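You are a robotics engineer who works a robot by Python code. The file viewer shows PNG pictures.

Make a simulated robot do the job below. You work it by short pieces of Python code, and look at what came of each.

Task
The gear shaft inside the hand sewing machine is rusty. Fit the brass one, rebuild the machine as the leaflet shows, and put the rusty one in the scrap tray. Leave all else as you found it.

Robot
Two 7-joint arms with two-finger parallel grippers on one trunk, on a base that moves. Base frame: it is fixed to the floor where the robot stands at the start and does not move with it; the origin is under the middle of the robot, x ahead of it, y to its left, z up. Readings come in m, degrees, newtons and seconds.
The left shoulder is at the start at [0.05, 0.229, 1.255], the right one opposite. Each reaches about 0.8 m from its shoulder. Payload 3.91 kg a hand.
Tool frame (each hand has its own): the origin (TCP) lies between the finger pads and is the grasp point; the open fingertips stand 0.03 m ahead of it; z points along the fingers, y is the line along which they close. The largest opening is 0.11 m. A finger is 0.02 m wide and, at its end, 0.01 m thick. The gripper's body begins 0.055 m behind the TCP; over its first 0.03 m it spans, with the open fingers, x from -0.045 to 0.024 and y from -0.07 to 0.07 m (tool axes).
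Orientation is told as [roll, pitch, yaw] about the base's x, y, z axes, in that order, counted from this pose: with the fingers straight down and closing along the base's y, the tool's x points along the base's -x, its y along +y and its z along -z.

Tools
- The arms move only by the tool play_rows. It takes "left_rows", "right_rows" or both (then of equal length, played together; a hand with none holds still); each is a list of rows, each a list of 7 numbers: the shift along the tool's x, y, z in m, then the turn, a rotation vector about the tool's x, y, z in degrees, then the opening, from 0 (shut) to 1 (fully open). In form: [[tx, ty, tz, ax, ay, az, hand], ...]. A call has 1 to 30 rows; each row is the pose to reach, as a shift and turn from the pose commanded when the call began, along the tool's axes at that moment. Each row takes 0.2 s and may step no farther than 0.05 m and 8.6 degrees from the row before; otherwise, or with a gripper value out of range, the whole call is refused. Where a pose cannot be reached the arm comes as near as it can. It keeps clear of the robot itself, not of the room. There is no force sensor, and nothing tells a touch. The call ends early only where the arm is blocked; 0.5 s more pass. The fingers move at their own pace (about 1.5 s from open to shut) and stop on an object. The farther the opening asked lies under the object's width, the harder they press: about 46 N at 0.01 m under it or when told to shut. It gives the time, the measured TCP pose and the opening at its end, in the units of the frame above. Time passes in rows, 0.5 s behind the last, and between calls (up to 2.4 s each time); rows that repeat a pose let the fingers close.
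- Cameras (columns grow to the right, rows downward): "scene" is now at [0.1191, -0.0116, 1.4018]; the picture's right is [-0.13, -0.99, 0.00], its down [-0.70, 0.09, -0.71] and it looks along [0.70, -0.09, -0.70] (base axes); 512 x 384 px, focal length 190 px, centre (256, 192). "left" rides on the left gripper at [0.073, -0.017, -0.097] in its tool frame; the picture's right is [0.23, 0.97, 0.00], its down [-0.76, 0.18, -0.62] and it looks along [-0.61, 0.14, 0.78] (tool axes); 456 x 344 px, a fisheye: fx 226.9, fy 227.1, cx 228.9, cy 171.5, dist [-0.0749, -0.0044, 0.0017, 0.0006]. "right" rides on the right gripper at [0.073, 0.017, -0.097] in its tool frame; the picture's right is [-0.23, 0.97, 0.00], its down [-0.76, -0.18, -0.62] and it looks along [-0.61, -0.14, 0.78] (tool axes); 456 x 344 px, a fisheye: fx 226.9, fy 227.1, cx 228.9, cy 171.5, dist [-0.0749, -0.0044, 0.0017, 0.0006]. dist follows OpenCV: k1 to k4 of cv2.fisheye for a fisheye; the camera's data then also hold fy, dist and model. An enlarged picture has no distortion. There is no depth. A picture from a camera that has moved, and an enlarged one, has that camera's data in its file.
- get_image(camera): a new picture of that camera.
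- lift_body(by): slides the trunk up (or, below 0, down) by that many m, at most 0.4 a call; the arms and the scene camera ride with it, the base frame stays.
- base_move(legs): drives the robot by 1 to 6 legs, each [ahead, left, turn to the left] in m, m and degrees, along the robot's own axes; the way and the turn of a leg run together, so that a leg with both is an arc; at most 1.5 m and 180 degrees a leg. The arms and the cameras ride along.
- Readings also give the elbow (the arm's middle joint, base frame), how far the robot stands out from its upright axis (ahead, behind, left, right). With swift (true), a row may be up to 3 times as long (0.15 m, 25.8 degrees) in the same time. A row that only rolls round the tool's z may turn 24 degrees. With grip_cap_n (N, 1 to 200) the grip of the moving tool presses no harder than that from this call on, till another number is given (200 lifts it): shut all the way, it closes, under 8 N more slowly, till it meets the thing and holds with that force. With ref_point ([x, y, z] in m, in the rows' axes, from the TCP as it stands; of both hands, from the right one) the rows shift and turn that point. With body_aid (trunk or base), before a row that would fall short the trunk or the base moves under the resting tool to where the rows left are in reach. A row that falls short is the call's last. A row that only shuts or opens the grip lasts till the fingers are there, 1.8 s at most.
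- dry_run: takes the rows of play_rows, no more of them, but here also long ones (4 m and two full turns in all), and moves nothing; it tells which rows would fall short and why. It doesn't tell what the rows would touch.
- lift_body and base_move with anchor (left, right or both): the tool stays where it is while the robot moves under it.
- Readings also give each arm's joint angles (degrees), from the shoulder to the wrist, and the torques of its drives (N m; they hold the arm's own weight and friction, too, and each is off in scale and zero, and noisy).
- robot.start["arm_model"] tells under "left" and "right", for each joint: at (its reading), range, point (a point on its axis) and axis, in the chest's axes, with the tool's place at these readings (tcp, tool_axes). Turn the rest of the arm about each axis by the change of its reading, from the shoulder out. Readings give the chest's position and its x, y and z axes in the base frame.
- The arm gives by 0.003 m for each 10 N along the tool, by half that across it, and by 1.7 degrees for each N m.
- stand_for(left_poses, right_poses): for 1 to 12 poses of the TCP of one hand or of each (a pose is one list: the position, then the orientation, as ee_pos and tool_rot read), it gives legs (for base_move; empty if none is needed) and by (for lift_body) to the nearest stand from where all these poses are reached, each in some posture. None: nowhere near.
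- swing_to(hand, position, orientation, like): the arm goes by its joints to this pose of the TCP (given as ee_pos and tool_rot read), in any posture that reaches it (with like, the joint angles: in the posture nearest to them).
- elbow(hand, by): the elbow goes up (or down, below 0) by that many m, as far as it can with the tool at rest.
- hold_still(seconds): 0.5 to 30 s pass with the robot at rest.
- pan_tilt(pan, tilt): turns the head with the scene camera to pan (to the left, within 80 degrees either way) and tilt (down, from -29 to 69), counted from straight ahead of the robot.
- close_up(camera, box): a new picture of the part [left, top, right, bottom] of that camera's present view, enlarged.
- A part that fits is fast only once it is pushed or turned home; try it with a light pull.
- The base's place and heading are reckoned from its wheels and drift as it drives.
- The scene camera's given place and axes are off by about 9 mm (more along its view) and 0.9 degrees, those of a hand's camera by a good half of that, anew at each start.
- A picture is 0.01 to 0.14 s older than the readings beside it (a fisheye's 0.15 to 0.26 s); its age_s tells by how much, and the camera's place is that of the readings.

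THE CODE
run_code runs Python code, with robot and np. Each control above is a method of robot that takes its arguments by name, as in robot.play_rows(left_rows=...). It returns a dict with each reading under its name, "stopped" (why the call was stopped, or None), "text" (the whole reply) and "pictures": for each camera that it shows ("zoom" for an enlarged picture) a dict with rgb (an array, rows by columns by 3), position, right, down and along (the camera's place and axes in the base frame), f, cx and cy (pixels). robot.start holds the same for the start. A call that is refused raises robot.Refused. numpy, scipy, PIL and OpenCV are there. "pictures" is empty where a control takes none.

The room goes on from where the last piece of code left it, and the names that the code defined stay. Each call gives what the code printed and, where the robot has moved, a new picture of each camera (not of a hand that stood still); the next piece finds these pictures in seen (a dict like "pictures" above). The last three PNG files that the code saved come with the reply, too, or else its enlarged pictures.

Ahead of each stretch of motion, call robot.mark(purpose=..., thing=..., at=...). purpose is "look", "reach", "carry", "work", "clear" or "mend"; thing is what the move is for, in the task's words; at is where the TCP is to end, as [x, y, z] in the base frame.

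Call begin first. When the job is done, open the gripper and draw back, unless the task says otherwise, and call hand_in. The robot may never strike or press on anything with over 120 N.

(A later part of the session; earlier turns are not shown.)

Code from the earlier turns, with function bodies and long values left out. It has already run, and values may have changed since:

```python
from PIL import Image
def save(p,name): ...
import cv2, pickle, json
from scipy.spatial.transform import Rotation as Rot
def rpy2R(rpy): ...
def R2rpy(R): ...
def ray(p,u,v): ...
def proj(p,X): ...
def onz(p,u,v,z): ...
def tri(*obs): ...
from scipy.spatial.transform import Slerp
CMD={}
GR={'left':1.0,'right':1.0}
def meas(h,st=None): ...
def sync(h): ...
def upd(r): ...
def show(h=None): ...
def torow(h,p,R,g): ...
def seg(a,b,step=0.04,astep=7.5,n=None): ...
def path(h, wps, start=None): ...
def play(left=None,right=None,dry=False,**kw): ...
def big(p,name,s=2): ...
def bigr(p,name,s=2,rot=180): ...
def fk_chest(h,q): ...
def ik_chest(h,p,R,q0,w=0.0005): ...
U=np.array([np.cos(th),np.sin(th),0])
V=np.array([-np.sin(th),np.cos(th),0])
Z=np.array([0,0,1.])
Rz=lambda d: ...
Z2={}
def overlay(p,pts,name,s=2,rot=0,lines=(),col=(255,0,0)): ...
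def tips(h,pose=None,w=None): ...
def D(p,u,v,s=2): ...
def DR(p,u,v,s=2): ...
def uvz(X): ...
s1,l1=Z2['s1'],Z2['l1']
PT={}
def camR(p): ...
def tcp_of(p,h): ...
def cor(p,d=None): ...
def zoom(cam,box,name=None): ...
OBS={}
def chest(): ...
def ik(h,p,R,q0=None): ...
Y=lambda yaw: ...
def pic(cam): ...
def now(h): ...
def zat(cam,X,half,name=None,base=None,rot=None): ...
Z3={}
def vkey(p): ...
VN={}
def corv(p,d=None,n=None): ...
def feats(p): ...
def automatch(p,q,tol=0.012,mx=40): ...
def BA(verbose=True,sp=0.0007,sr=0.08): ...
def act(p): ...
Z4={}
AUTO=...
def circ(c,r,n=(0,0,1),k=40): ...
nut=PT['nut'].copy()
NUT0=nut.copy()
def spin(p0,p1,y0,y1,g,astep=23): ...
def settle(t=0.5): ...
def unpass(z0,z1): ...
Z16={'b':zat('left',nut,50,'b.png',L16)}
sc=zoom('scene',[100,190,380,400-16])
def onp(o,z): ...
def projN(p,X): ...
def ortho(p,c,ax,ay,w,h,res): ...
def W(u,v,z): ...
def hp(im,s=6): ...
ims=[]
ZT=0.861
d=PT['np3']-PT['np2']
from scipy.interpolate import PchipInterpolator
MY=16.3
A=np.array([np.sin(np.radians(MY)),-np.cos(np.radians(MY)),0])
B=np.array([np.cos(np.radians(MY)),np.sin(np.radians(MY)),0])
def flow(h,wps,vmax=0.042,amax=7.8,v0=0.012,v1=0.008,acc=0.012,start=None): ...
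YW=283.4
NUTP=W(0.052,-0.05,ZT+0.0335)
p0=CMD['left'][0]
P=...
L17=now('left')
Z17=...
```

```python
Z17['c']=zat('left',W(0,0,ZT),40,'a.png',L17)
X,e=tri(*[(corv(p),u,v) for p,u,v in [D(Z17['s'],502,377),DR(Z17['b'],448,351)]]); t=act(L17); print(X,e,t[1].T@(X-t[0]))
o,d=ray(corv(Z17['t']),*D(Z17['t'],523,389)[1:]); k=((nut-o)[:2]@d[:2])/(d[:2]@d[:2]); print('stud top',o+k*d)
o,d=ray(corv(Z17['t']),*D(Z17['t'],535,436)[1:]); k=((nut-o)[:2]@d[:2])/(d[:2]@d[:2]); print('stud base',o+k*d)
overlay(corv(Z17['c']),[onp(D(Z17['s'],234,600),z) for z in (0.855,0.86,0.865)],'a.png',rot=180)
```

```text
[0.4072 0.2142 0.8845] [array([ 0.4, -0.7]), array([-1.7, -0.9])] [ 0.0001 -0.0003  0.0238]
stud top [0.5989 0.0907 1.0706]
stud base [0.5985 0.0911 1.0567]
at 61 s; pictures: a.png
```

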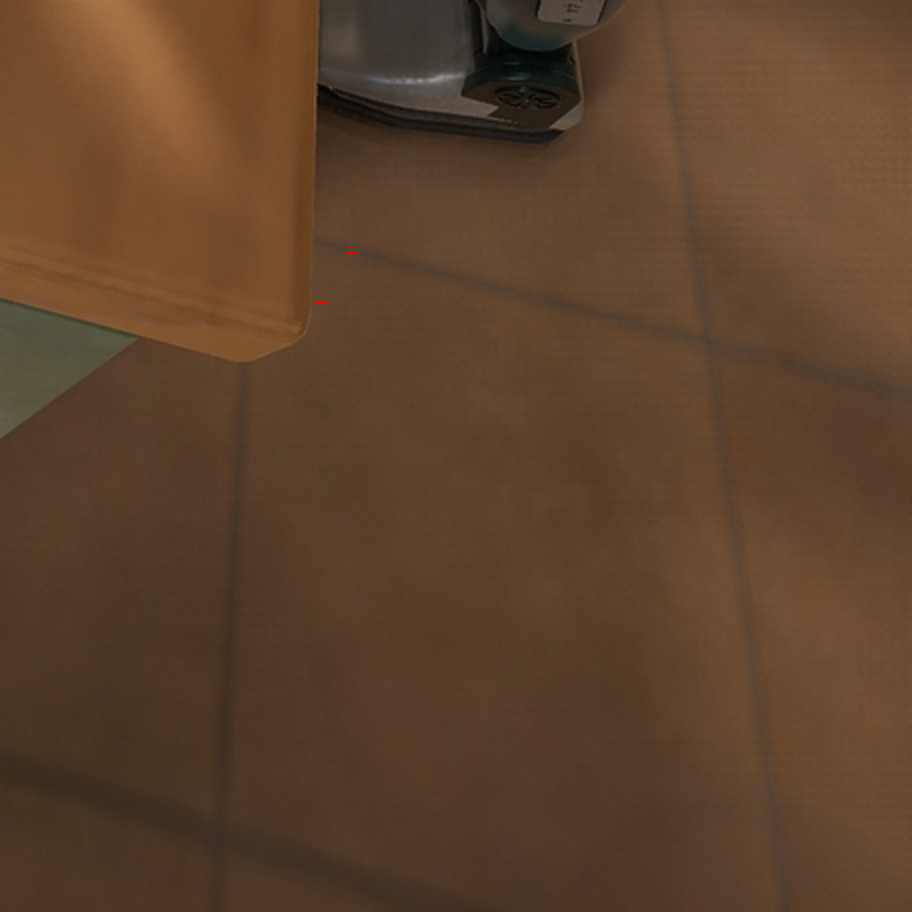

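```python
ZT=0.860
def rebase(h,p=None):
    # make the bookkeeping pose equal to the true one (rows are relative anyway)
    t=act(p)[0] if p is not None else None
    m=meas(h)[0]; x=(t+m)/2 if t is not None else m
    print('rebase',np.round((x-CMD[h][0])*1000,1)); CMD[h]=(x,CMD[h][1])
rebase('left',L17)
NUTP=np.r_[CMD['left'][0][:2],0.8945]
r=play(left=path('left',[dict(p=NUTP+[0,0,0.004],n=1),dict(p=NUTP,n=1)])); settle()
L18=now('left'); Z18={'b':zat('left',NUTP-[0,0,0.02],60,'b.png',L18),'s':zat('scene',NUTP-[0,0,0.02],43,'c.png')}
```

```text
rebase [ 0.4 -1.2  4. ]
left camTCP [0.4073 0.2163 0.896 ] [  0.2    0.18 -76.77] -cmd mm [-0.27  2.02  1.53] deg [ 0.22 -0.15 -0.17] read-cam [ 0.4 -1.5  0.7] w 0.0242 q [82.5, 82.4, -118.0, 114.3, -107.4, 58.6, 128.8] tq [5.75, 1.59, 3.24, 0.5, -0.02, -0.16, 0.06]
at 62 s; pictures: scene, left, b.png, c.png
```

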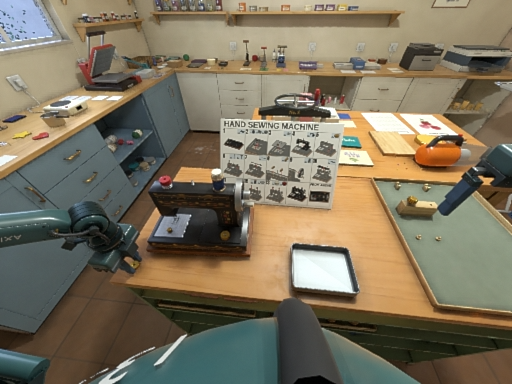

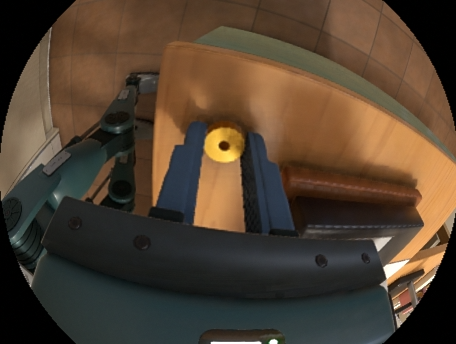

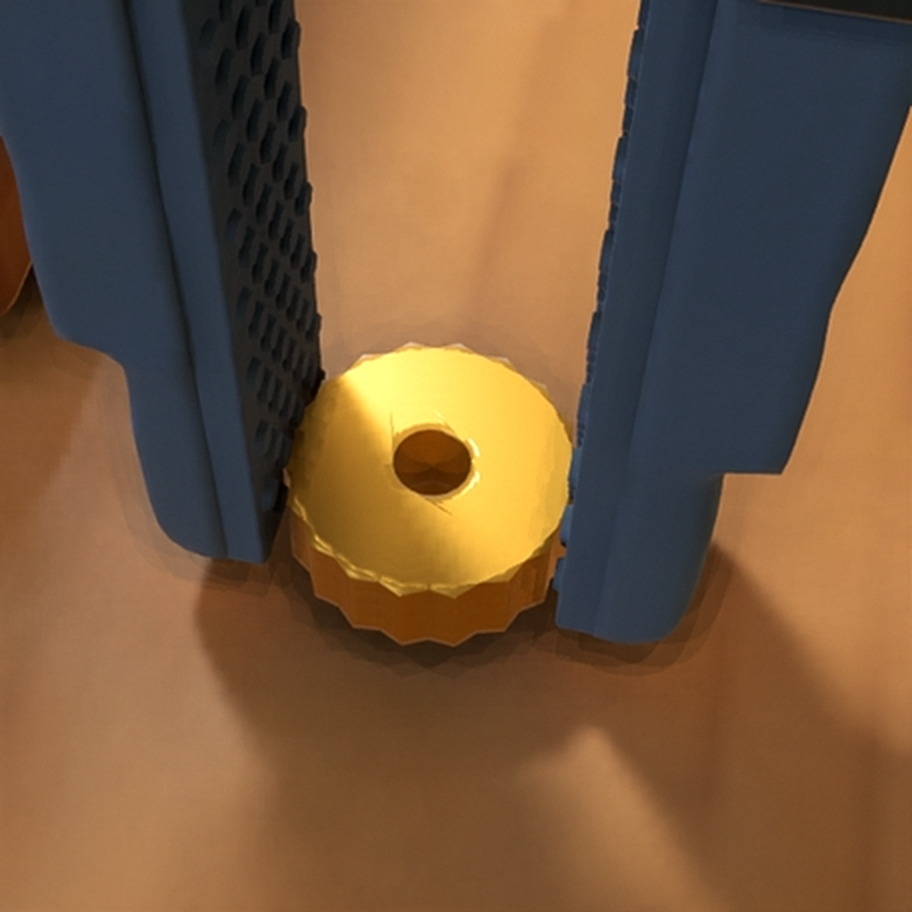

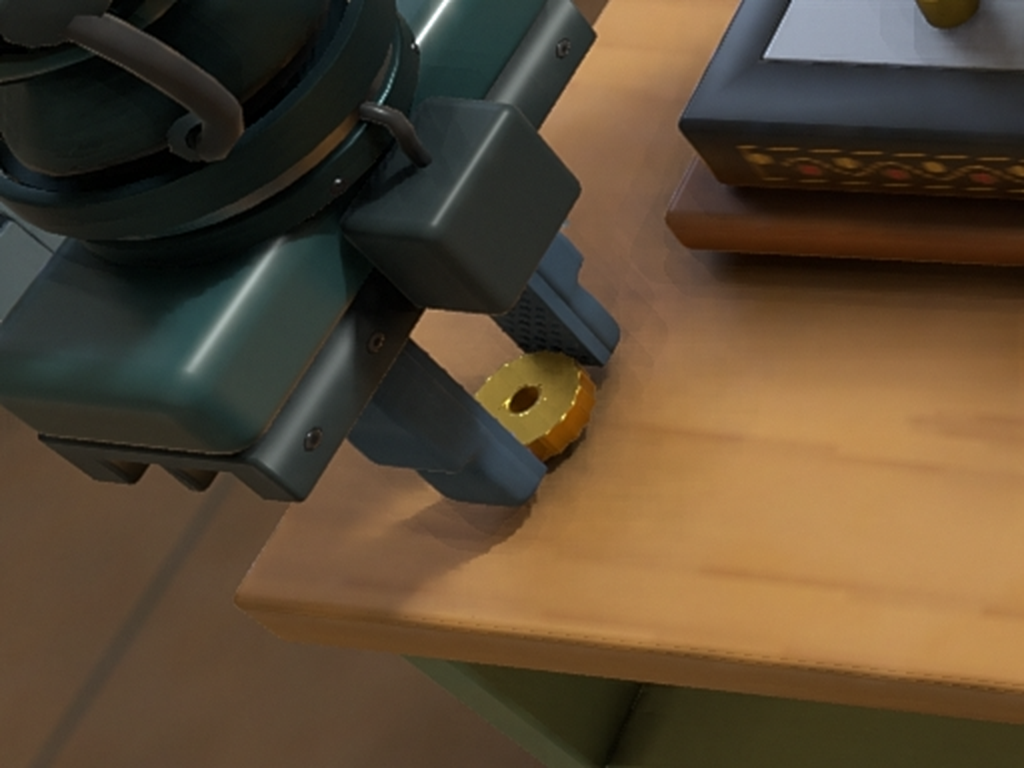

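```python
M0=np.r_[NUT0[:2],0]
def ab(X): d=np.array(X)-M0; return np.array([d@A,d@B,X[2]])
def MP(a,b,z): return M0+a*A+b*B+z*Z
for k in('red','cap','seamL','seamR','bnut'): print(k,ab(PT[k]))
bc=(ab(PT['red'])[1]+ab(PT['cap'])[1])/2; print(bc)
YM=270+MY
NUT_REST=act(L18)[0].copy(); NUT_REF=Z18['b']
robot.mark(purpose='clear',thing='thumb nut of the top cover',at=list(map(float,NUTP+[0,0,0.04])))
r=play(left=[(NUTP+[0,0,0.001],Y(YW),0.36)]*1+[(NUTP+[0,0,0.001],Y(YW),0.36)])
CG=MP(0.004,bc,1.072)
robot.mark(purpose='reach',thing='top cover',at=list(map(float,CG)))
P=flow('left',[dict(p=NUTP+[0,0,0.04]),dict(p=W(0.06,-0.10,1.06),g=0.5),dict(p=W(0.12,-0.19,1.14),g=0.66,R=Y(YM)),dict(p=CG+[0,0,0.045])])
r=play(left=P); settle()
L19=now('left'); Z19={'a':zat('left',MP(0,bc,1.04),120,'a.png',L19),'s':zat('scene',nut,50,'c.png'),'n':zat('scene',NUTP-[0,0,0.02],43,'b.png')}
```

```text
red [-0.0648 -0.0127  1.0838]
cap [ 0.0751 -0.0125  1.1127]
seamL [-0.1091 -0.038   1.0405]
seamR [ 0.1169 -0.0361  1.0386]
bnut [ 0.0852 -0.0733  0.9303]
-0.01260179707637183
left camTCP [0.5876 0.0847 1.1147] [  0.06  -0.09 -73.69] -cmd mm [-0.39  1.36 -2.27] deg [-0.07 -0.08  0.01] read-cam [ 0.  -1.9  0.2] w 0.0718 q [105.8, 48.8, -102.5, 100.1, -79.9, 87.6, 144.6] tq [13.08, -0.09, 5.6, -1.07, 0.0, 0.07, 0.04]
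at 66 s; pictures: scene, left, a.png, c.png, b.png
```

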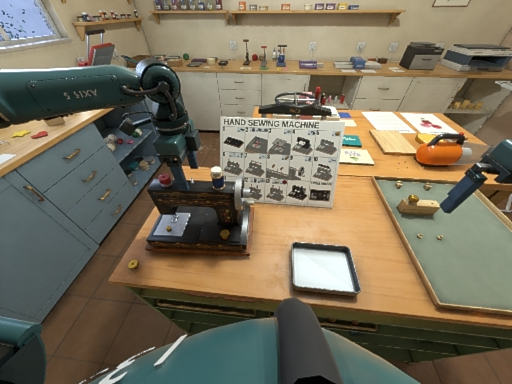

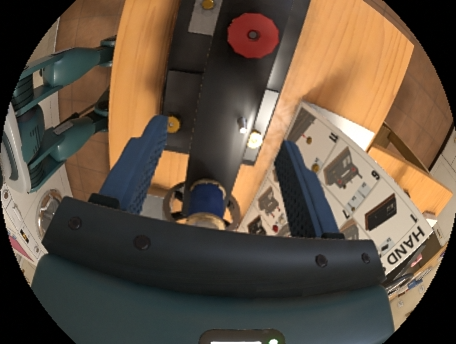

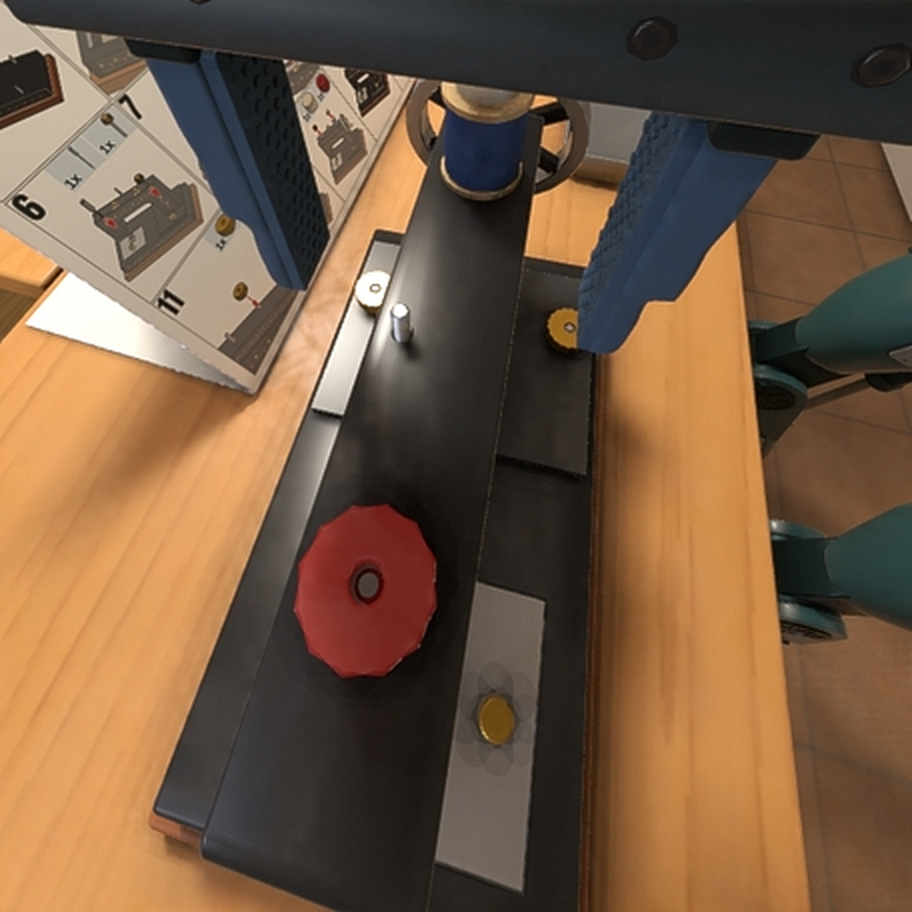

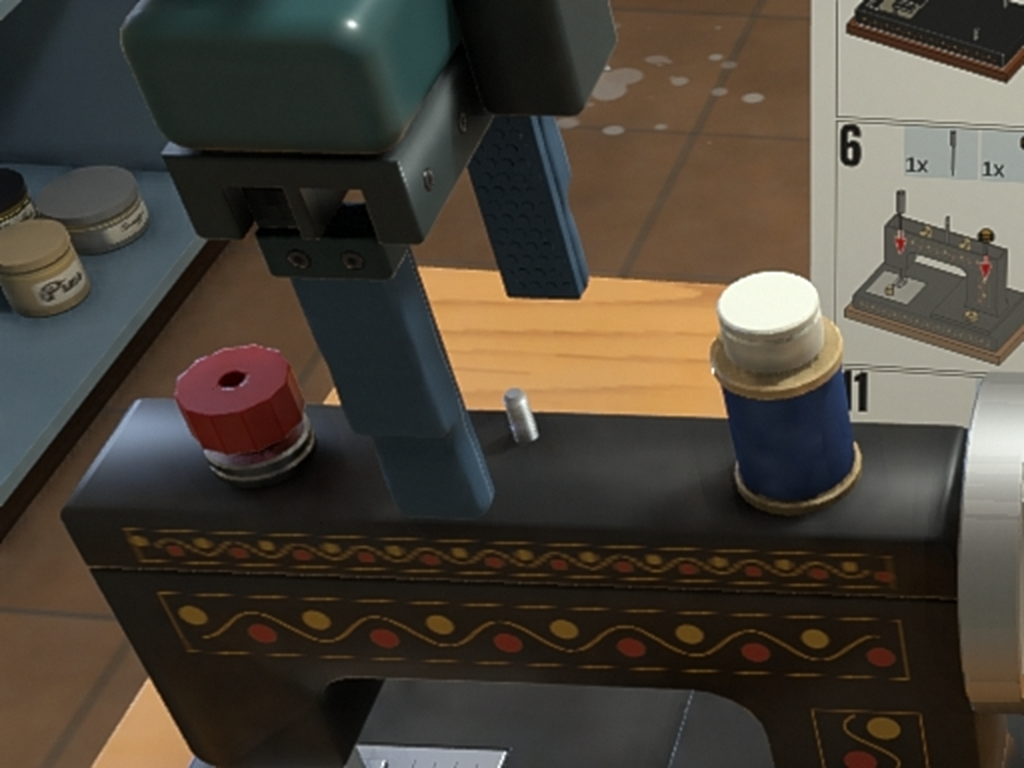

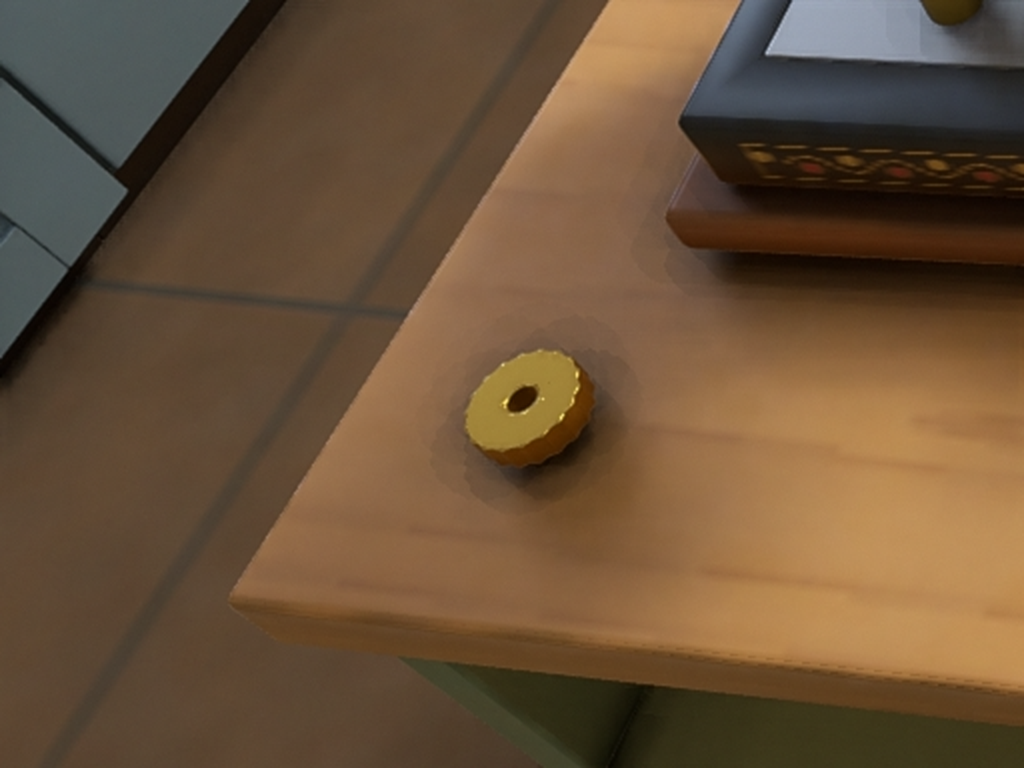

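```python
a=Z19['a']
for k,uv in dict(nut=(400,310),red=(368,580),bnut=(569,327),np1=(523,891),np2=(545,600),npk=(497,720)).items(): OBS[k].append(DR(a,*uv))
OBS['bnut2']=[DR(a,375,288)]
for k,uv in dict(nut=(514,395),red=(232,378),cap=(768,303)).items(): OBS[k].append(D(Z19['s'],*uv))
del OBS['bnut2']
Z19['c']=zoom('left',[290,100,420,230])
for p,q in [(Z19['c'],Z3['c']),(Z19['c'],l1),(Z19['s'],s1),(Z19['c'],Z2['s4']),(Z19['s'],l1)]:
    m=automatch(p,q,tol=0.004,mx=20); print(len(m),end=' '); AUTO+=m
BA(verbose=False); print(VN[vkey(L19)]*1000)
t=act(L19); print('TCP',ab(t[0]),R2rpy(t[1]))
for k in('nut','red','cap','seamL','seamR','bnut'): print(k,ab(PT[k]))
for uv in [(533,200),(497,460),(428,900),(425,170),(340,420),(205,830)]: print(uv,ab(onp(DR(a,*uv),1.056)))
```

```text
20 20 20 20 20 left mm [ 1.92 -1.43  4.6 ] deg [-0.24  0.24  0.12] sd [0.3 0.3 0.5] [0.1  0.1  0.07]
right mm [ 5.53 -0.8   6.53] deg [-0.29  0.38 -0.39] sd [0.8 0.4 0.5] [0.16 0.27 0.11]
scene mm [0.25 1.65 9.49] deg [ 0.63 -0.13  0.39] sd [1.4 1.2 1.2] [0.13 0.12 0.09]
median px 0.05987272539934917 finger [-0.3831  0.6695] tipres [ 0.  -0.4 -0.6  0.6 -0.2  0.5 -0.2 -2.1  0.3  0.3  0.2  0.3 -1.  -0.8
  0.7  0.1  0.3  0.4 -0.9  0.3  0.1  1.   0.5 -0.3  0.6  0.6  0.4 -0.3]
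[ 0.1873 -0.1881 -0.6224 -0.85   -0.9269 -0.2654]
TCP [ 0.0029 -0.0124  1.1142] [  0.0988  -0.1517 -73.7005]
nut [-0.0004 -0.0002  1.0716]
red [-0.065  -0.0128  1.0846]
cap [ 0.0747 -0.0125  1.1131]
seamL [-0.1094 -0.038   1.0413]
seamR [ 0.1163 -0.036   1.0389]
bnut [ 0.0844 -0.0729  0.9302]
(533, 200) [ 0.0655 -0.0347  1.056 ]
(497, 460) [-0.0304 -0.0353  1.056 ]
(428, 900) [-0.1068 -0.0343  1.056 ]
(425, 170) [0.0718 0.0099 1.056 ]
(340, 420) [-0.03   0.01   1.056]
(205, 830) [-0.1086  0.0093  1.056 ]
at 66 s; pictures: 159_zoom.png
```

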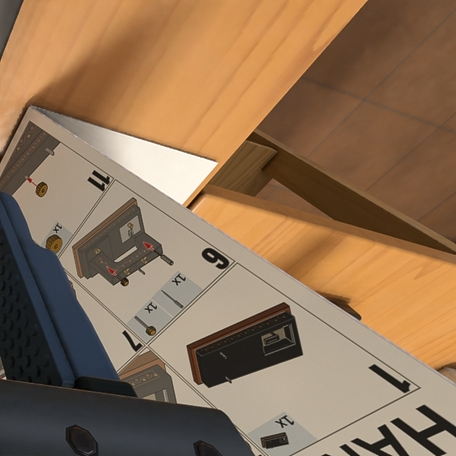

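```python
CMD['left']=(act(L19)[0],CMD['left'][1])
CG=MP(0.004,-0.0125,1.0725)
r=play(left=flow('left',[dict(p=CG)])+[(CG,Y(YM),0.0)],grip_cap_n=45); settle()
L20=now('left'); Z20={'a':zat('left',MP(0,bc,1.04),120,'a.png',L20),'b':zat('left',NUT0-[0,0,0.01],45,None,L20),'c':zoom('left',[290,100,420,230]),'d':zoom('left',[120,0,250,130]),'s':zat('scene',MP(0.01,bc,1.05),60)}
robot.mark(purpose='carry',thing='top cover',at=list(map(float,W(0.05,-0.26,0.895))))
r=play(left=path('left',[dict(p=CG+[0,0,0.006],n=2)])); settle()
L21=now('left'); Z21={'s':zat('scene',MP(0.01,bc,1.05),60,'c.png'),'b':zat('left',NUT0-[0,0,0.01],45,'b.png',L21)}
```

```text
left camTCP [0.5879 0.0838 1.0746] [  0.13  -0.01 -73.86] -cmd mm [-0.11  0.48  2.05] deg [ 0.03 -0.13 -0.16] read-cam [-1.2  0.3 -1.2] w 0.044 q [101.6, 49.0, -104.1, 100.8, -83.6, 83.3, 145.1] tq [12.9, -0.06, 5.62, -0.74, -0.08, 0.02, 0.0]
left camTCP [0.5888 0.0855 1.0796] [  0.09  -0.17 -73.78] -cmd mm [0.8  2.16 1.15] deg [-0.14 -0.14 -0.08] read-cam [-1.4 -0.5 -0.8] w 0.044 q [102.0, 49.1, -103.7, 100.8, -83.1, 83.9, 145.0] tq [14.64, -0.4, 6.97, -1.26, 0.05, 0.17, -0.03]
at 70 s; pictures: scene, left, a.png, c.png, b.png
```

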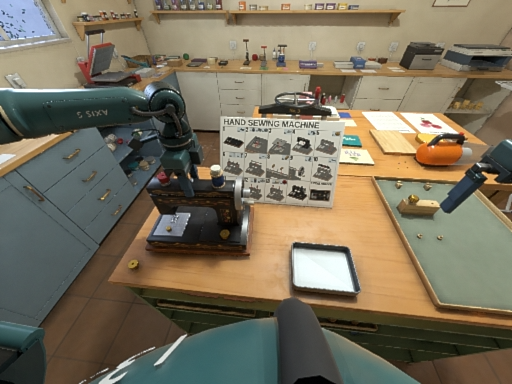

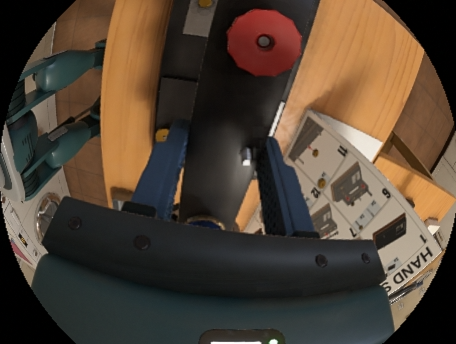

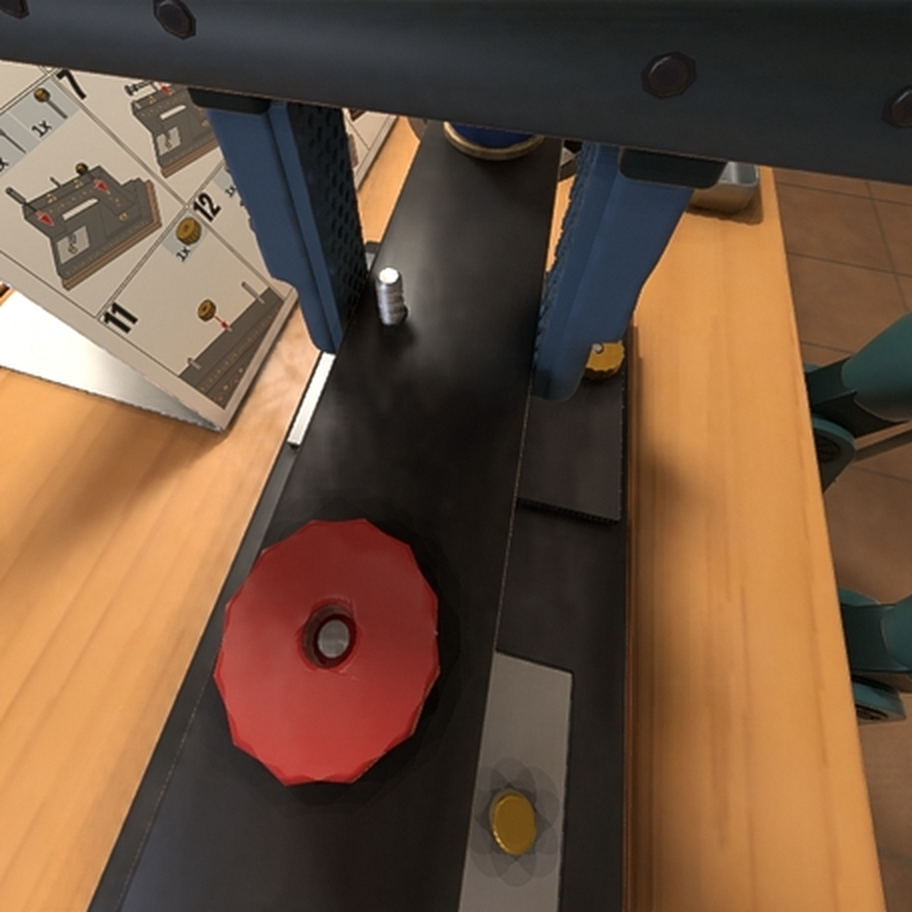

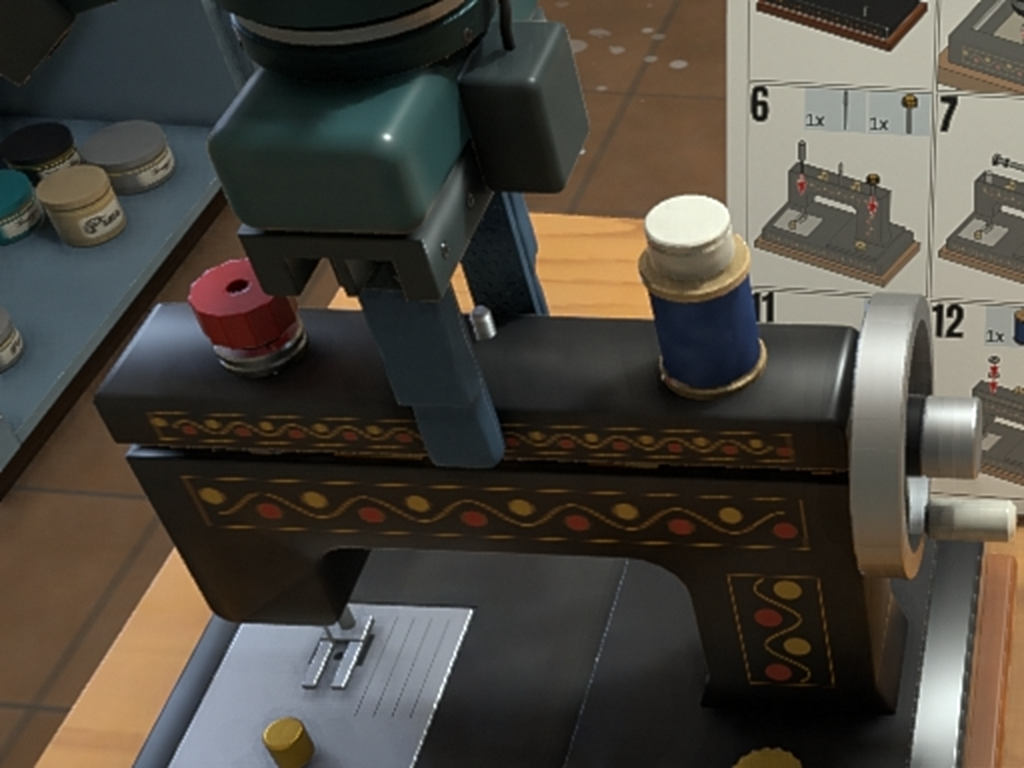

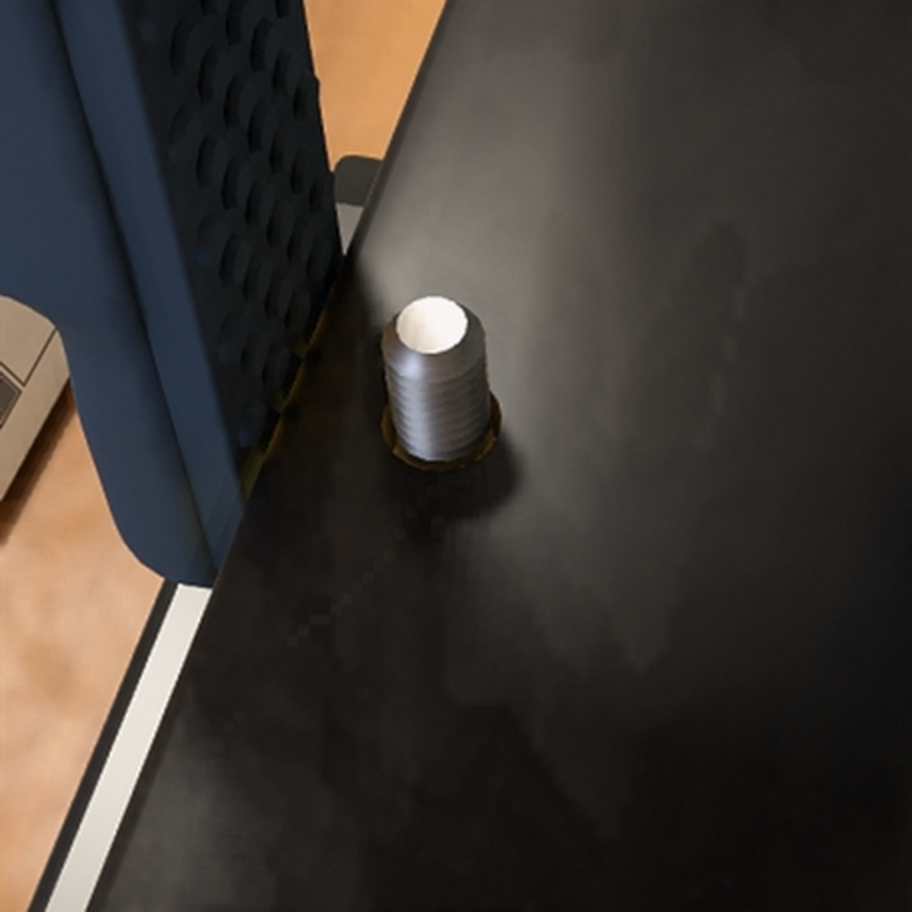

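```python
def flowpt(p,q,X,r=14):
    # track the patch round X from picture p to q, subpixel; returns pixel in q
    u,v=proj(corv(p),X); u2,v2=proj(corv(q),X); s=q['f']/p['f']
    g1=cv2.cvtColor(np.asarray(p['rgb']).astype(np.uint8),cv2.COLOR_RGB2GRAY); g2=cv2.cvtColor(np.asarray(q['rgb']).astype(np.uint8),cv2.COLOR_RGB2GRAY)
    k=4; M=np.array([[1/(k*s),0,u-r/s],[0,1/(k*s),v-r/s]]); T=cv2.warpAffine(g1,M,(2*r*k+1,2*r*k+1),flags=cv2.WARP_INVERSE_MAP|cv2.INTER_CUBIC)
    R_=r+22; M=np.array([[1/k,0,u2-R_],[0,1/k,v2-R_]]); I=cv2.warpAffine(g2,M,(2*R_*k+1,2*R_*k+1),flags=cv2.WARP_INVERSE_MAP|cv2.INTER_CUBIC)
    c=cv2.matchTemplate(I,T,cv2.TM_CCOEFF_NORMED); _,mx,_,l=cv2.minMaxLoc(c)
    return np.array([l[0]/k-22,l[1]/k-22]),mx
for nm,X in [('coverL',MP(-0.09,-0.035,1.047)),('coverR',MP(0.098,-0.035,1.047)),('cap',PT['cap']),('armL',MP(-0.08,-0.035,1.022)),('armR',MP(0.09,-0.035,1.022))]:
    d,c=flowpt(Z20['s'],Z21['s'],X,r=8); print(nm,d,round(c,2),'px per mm up',proj(corv(Z21['s']),X+[0,0,0.001])-proj(corv(Z21['s']),X))
big(Z20['s'],'a.png'); bigr(Z20['b'],'b.png')
```

```text
coverL [-4. -6.] 0.93 px per mm up [-0.6101 -1.1589]
coverR [-1.5 -6. ] 0.94 px per mm up [-0.1869 -1.1631]
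cap [ 6.5 16.5] 0.68 px per mm up [-0.2705 -1.4054]
armL [0. 0.] 0.99 px per mm up [-0.5491 -1.0818]
armR [-0.25  0.  ] 0.97 px per mm up [-0.1916 -1.0843]
at 70 s; pictures: a.png, b.png
```

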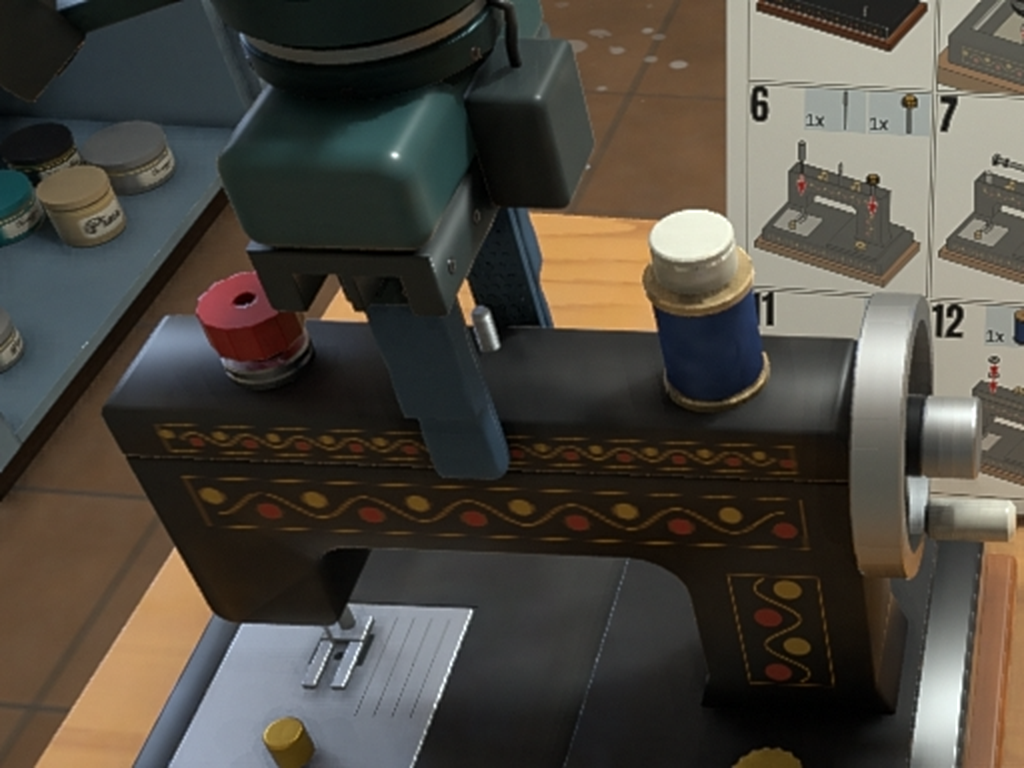

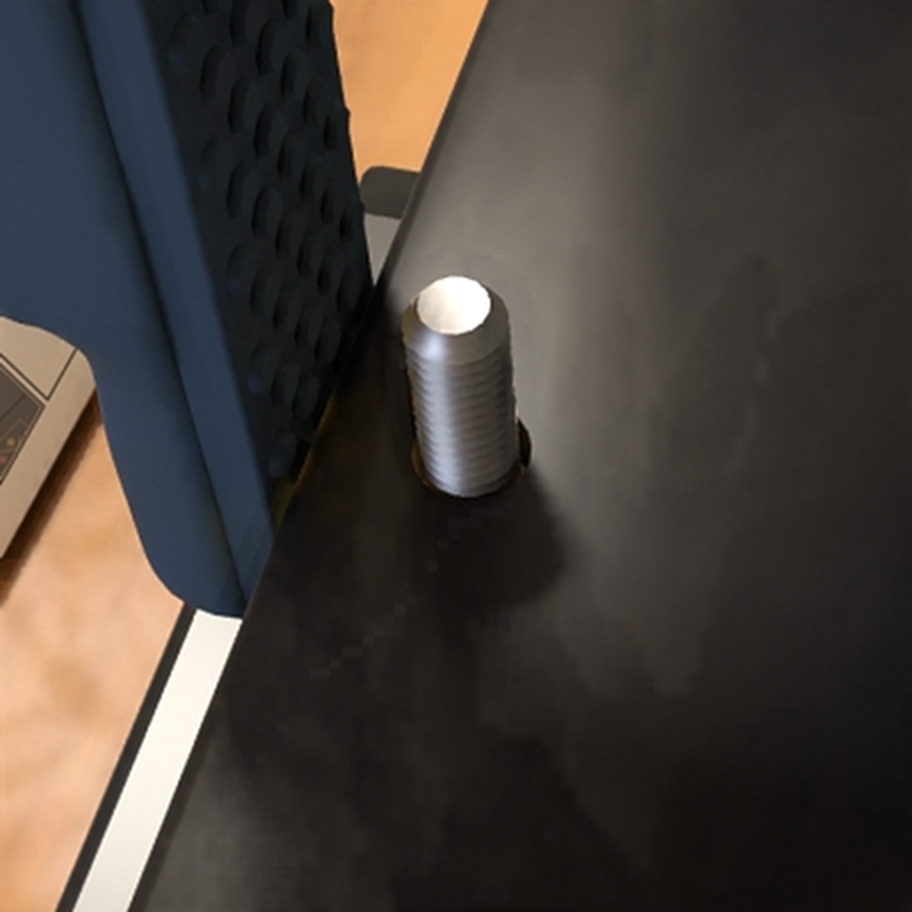

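```python
r=play(left=flow('left',[dict(p=CG+[0,0,0.042])],v0=0.008,acc=0.006)); settle()
L22=now('left'); Z22={'s':zat('scene',MP(0.01,bc,1.06),60,'a.png'),'b':zat('left',MP(0,0,1.099),45,None,L22),'c':zoom('left',[290,100,420,230]),'d':zoom('left',[120,0,250,130])}
COV_CMD=CMD['left']
CP=W(0.047,-0.26,0.8945)
P=flow('left',[dict(p=MP(0.006,-0.06,1.125)),dict(p=W(0.06,-0.245,1.07),R=Y(YW)),dict(p=CP+[0,0,0.08]),dict(p=CP+[0,0,0.008])],vmax=0.035,v0=0.008,acc=0.009)
d=play(left=P,dry=True)
if 'every row is in reach' in d['text']:
    r=play(left=P); settle()
    L23=now('left'); Z23={'s':zat('scene',CP-[0,0,0.02],80,'b.png'),'m':zat('scene',MP(0.01,bc,1.04),58,'c.png')}
```

```text
left camTCP [0.5878 0.0847 1.1156] [  0.06  -0.13 -73.74] -cmd mm [-0.24  1.33  1.08] deg [-0.11 -0.09 -0.04] read-cam [ 0.2 -0.3  0.5] w 0.044 q [105.0, 48.9, -102.0, 100.2, -80.5, 87.5, 144.7] tq [13.56, -0.33, 6.36, -1.47, -0.07, 0.09, -0.02]
every row is in reach
left camTCP [0.453  0.009  0.9042] [  0.09  -0.1  -76.51] -cmd mm [ 2.04 -0.96  1.65] deg [-0.08 -0.11  0.09] read-cam [-1.2  0.4 -0.8] w 0.044 q [80.0, 49.8, -115.2, 123.9, -115.4, 67.2, 172.6] tq [11.24, 1.82, 4.78, 2.34, 0.0, 0.1, 0.0]
at 75 s; pictures: scene, left, a.png, b.png, c.png
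```

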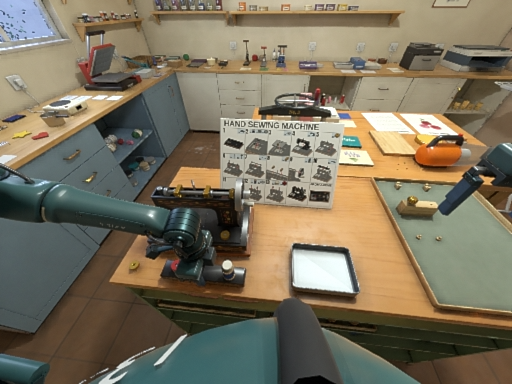

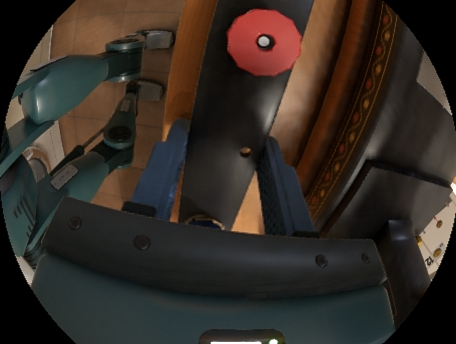

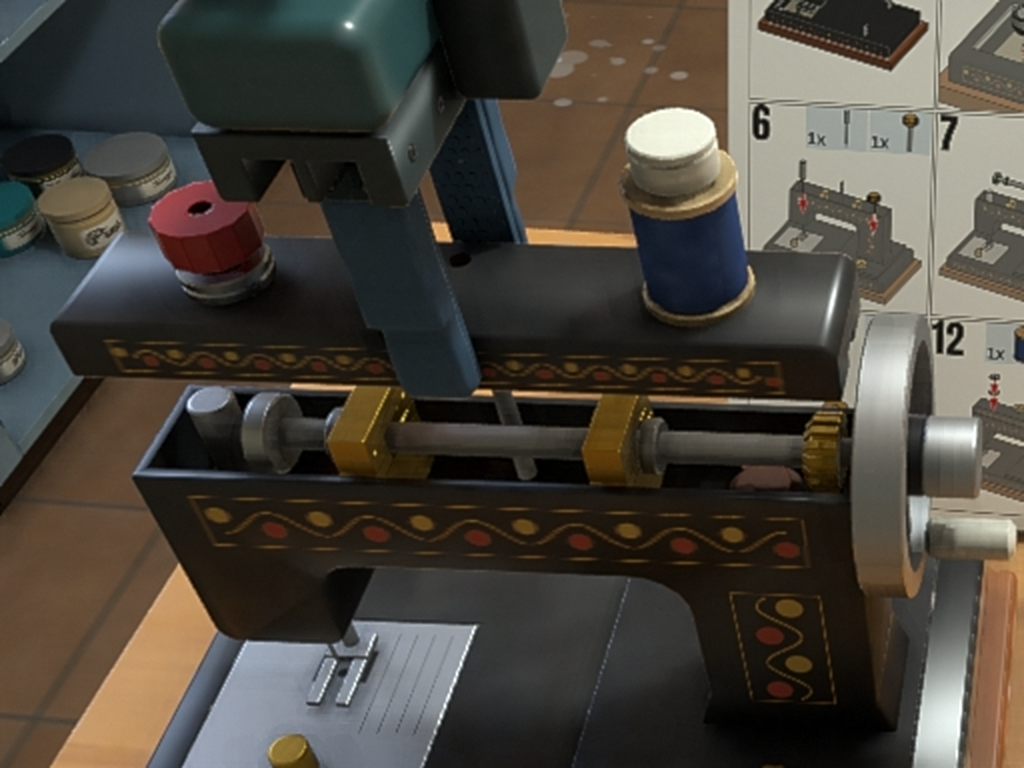

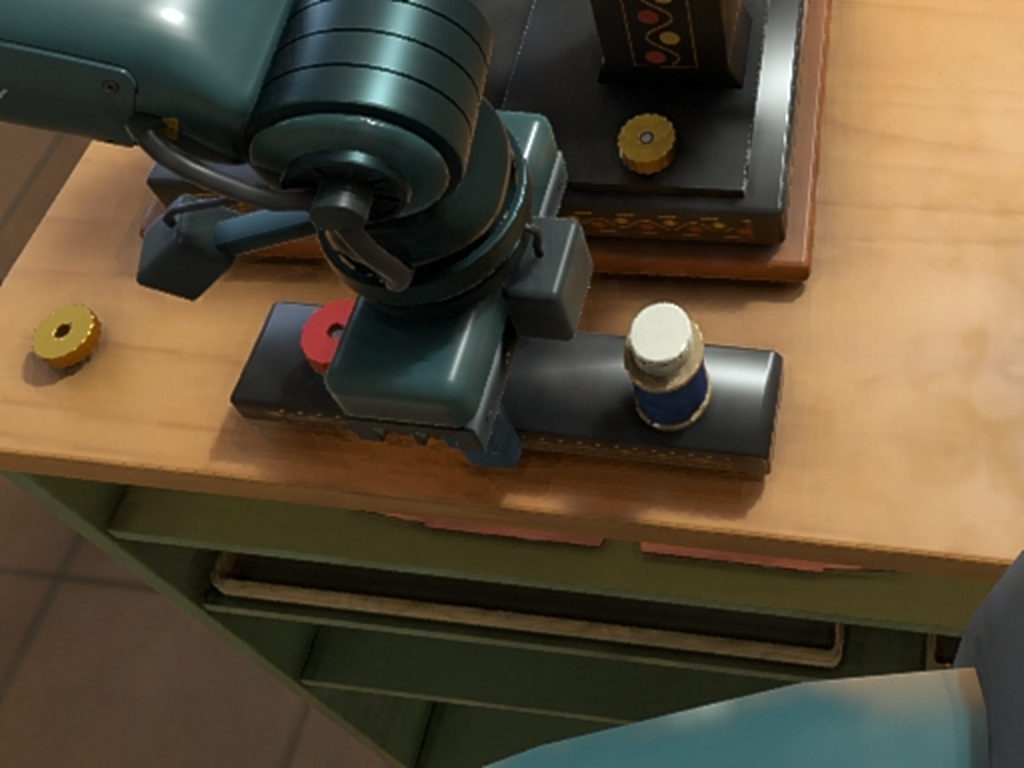

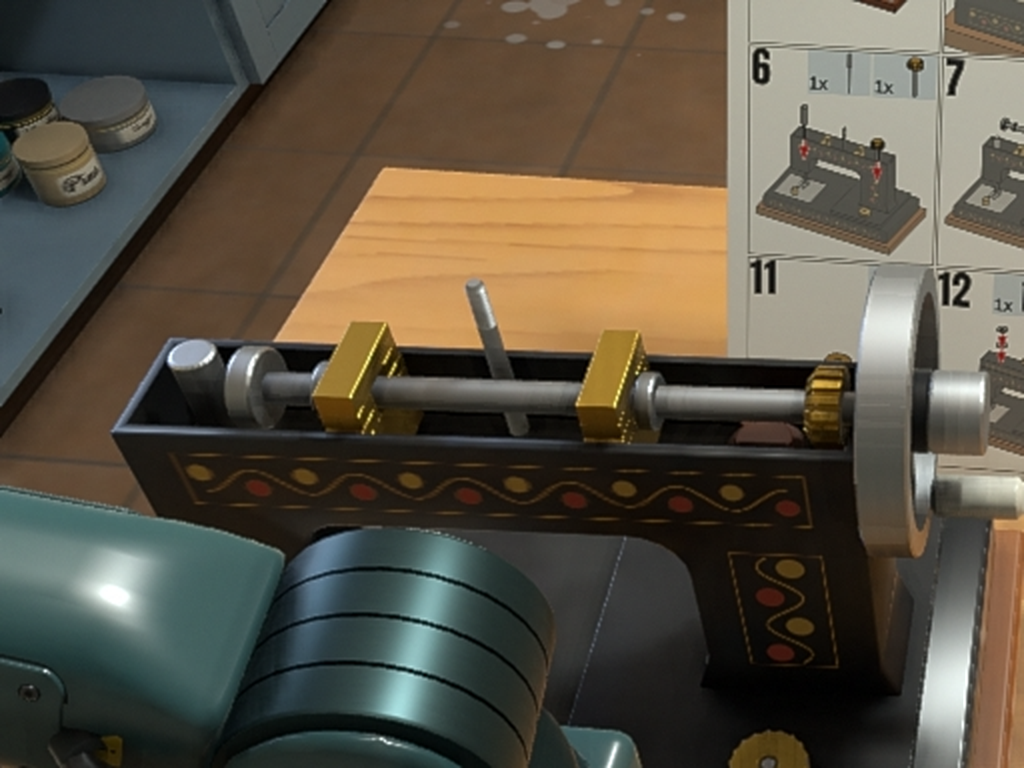

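```python
p0=CMD['left'][0]
r=play(left=path('left',[dict(p=p0-[0,0,0.007],n=1),dict(p=p0-[0,0,0.0108],n=1)])); settle()
L24=now('left'); Z24={'s':zat('scene',CP-[0,0,0.02],80,'b.png'),'b':zat('left',CP+0.0125*U-[0,0,0.018],45,'a.png',L24)}
```

```text
left camTCP [0.4519 0.0108 0.896 ] [  0.17  -0.04 -76.54] -cmd mm [0.91 0.85 4.3 ] deg [-0.   -0.17  0.06] read-cam [-0.8 -0.2  1. ] w 0.044 q [78.8, 49.5, -115.4, 122.9, -116.4, 66.5, 172.6] tq [8.72, 1.67, 2.52, 1.53, 0.0, 0.09, 0.0]
at 76 s; pictures: scene, left, b.png, a.png
```

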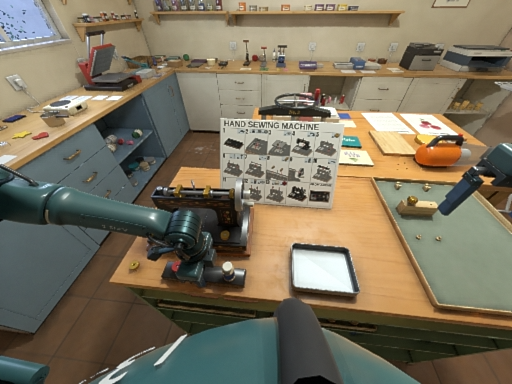

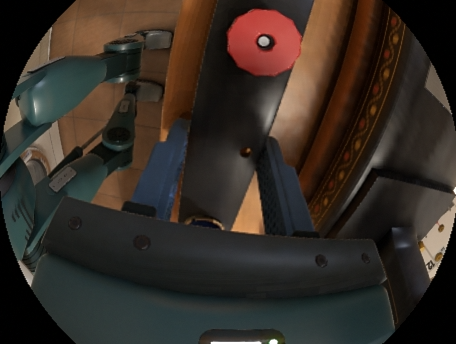

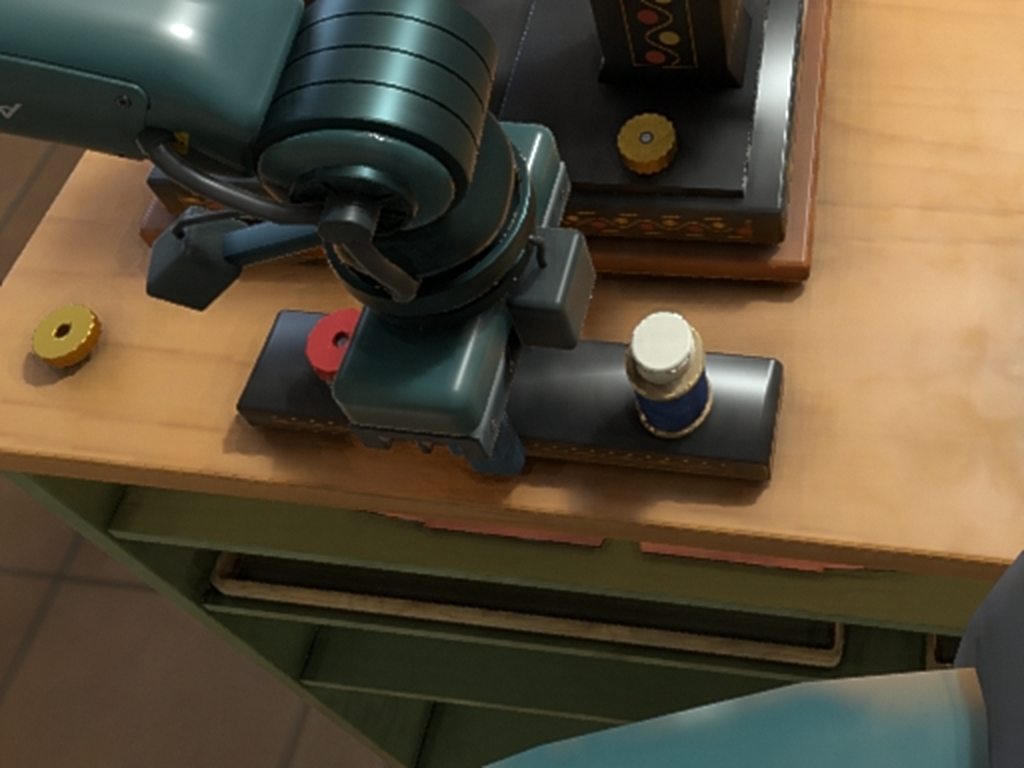

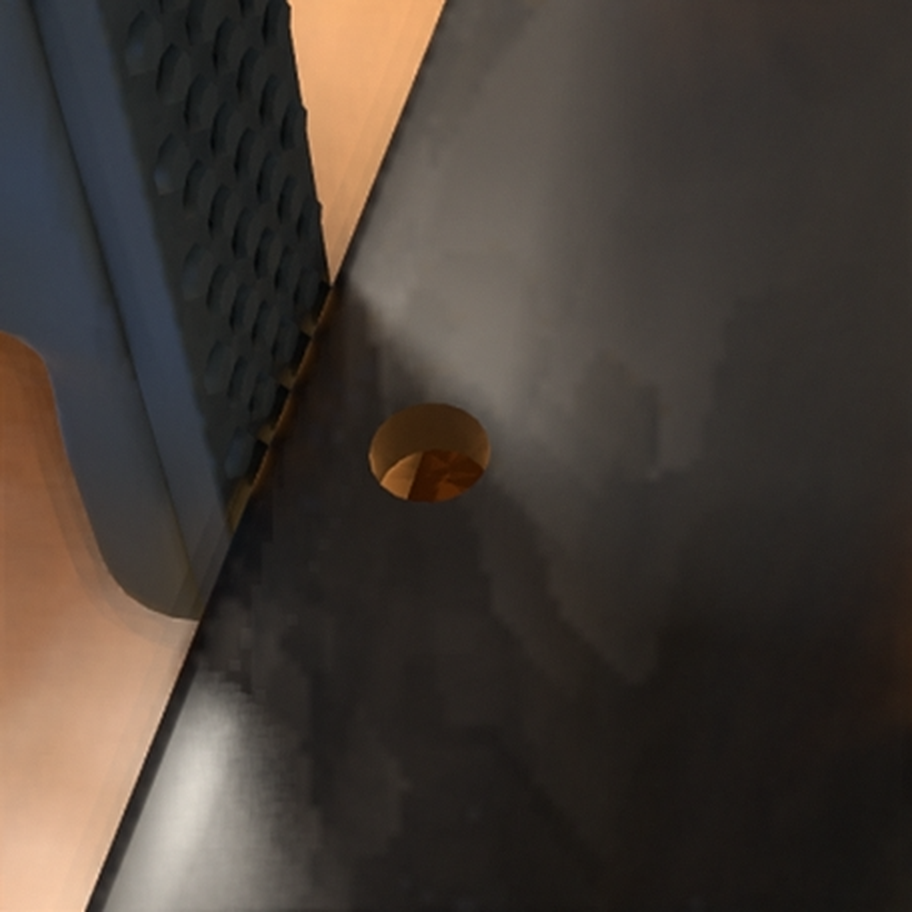

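```python
def onb(o,b):
    oo,d=ray(corv(o[0]),o[1],o[2]); k=(b-(oo-M0)@B)/(d@B); return oo+k*d
m=Z23['m']
for nm,uv in [('cap1',(352,360)),('cap2',(609,368)),('needlebar',(192,354)),('shaft',(480,391)),('rust',(765,420))]: print(nm,ab(onb(D(m,*uv),-0.0125)))
C1=onb(D(m,352,360),-0.0125); C2=onb(D(m,609,368),-0.0125)
COV_REST=(CMD['left'][0]+[0,0,0.002],CMD['left'][1]); COV_REST_ACT=act(L24)
robot.mark(purpose='clear',thing='top cover',at=list(map(float,COV_REST[0]+[0,0,0.06])))
r=play(left=[(COV_REST[0],Y(YW),0.0),(COV_REST[0],Y(YW),0.54)])
robot.mark(purpose='reach',thing='left bearing cap',at=list(map(float,C1+[0,0,0.02])))
P=flow('left',[dict(p=COV_REST[0]+[0,0,0.06]),dict(p=W(0.07,-0.22,1.07),R=Y(YM)),dict(p=MP(-0.04,-0.07,1.13)),dict(p=np.r_[C1[:2],1.125],g=0.46)])
r=play(left=P); settle()
L25=now('left'); Z25={'a':zat('left',MP(0,bc,1.04),110,'a.png',L25),'b':zat('left',C1,45,'b.png',L25),'c':zoom('left',[290,100,420,230]),'s':zat('scene',MP(0.01,bc,1.05),58,'c.png')}
```

```text
cap1 [-0.0404 -0.0125  1.0495]
cap2 [ 0.0395 -0.0125  1.0497]
needlebar [-0.0905 -0.0125  1.0498]
shaft [-0.0033 -0.0125  1.0379]
rust [ 0.0848 -0.0125  1.0294]
left camTCP [0.5758 0.1242 1.1267] [  0.3   -0.21 -73.69] -cmd mm [ 0.2  -1.72  1.65] deg [-0.11 -0.34  0.01] read-cam [-0.6  0.  -0.6] w 0.0516 q [102.8, 55.2, -97.5, 100.3, -82.3, 91.3, 139.5] tq [12.46, -0.48, 5.57, -0.53, 0.0, 0.04, 0.05]
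at 80 s; pictures: scene, left, a.png, b.png, c.png
```

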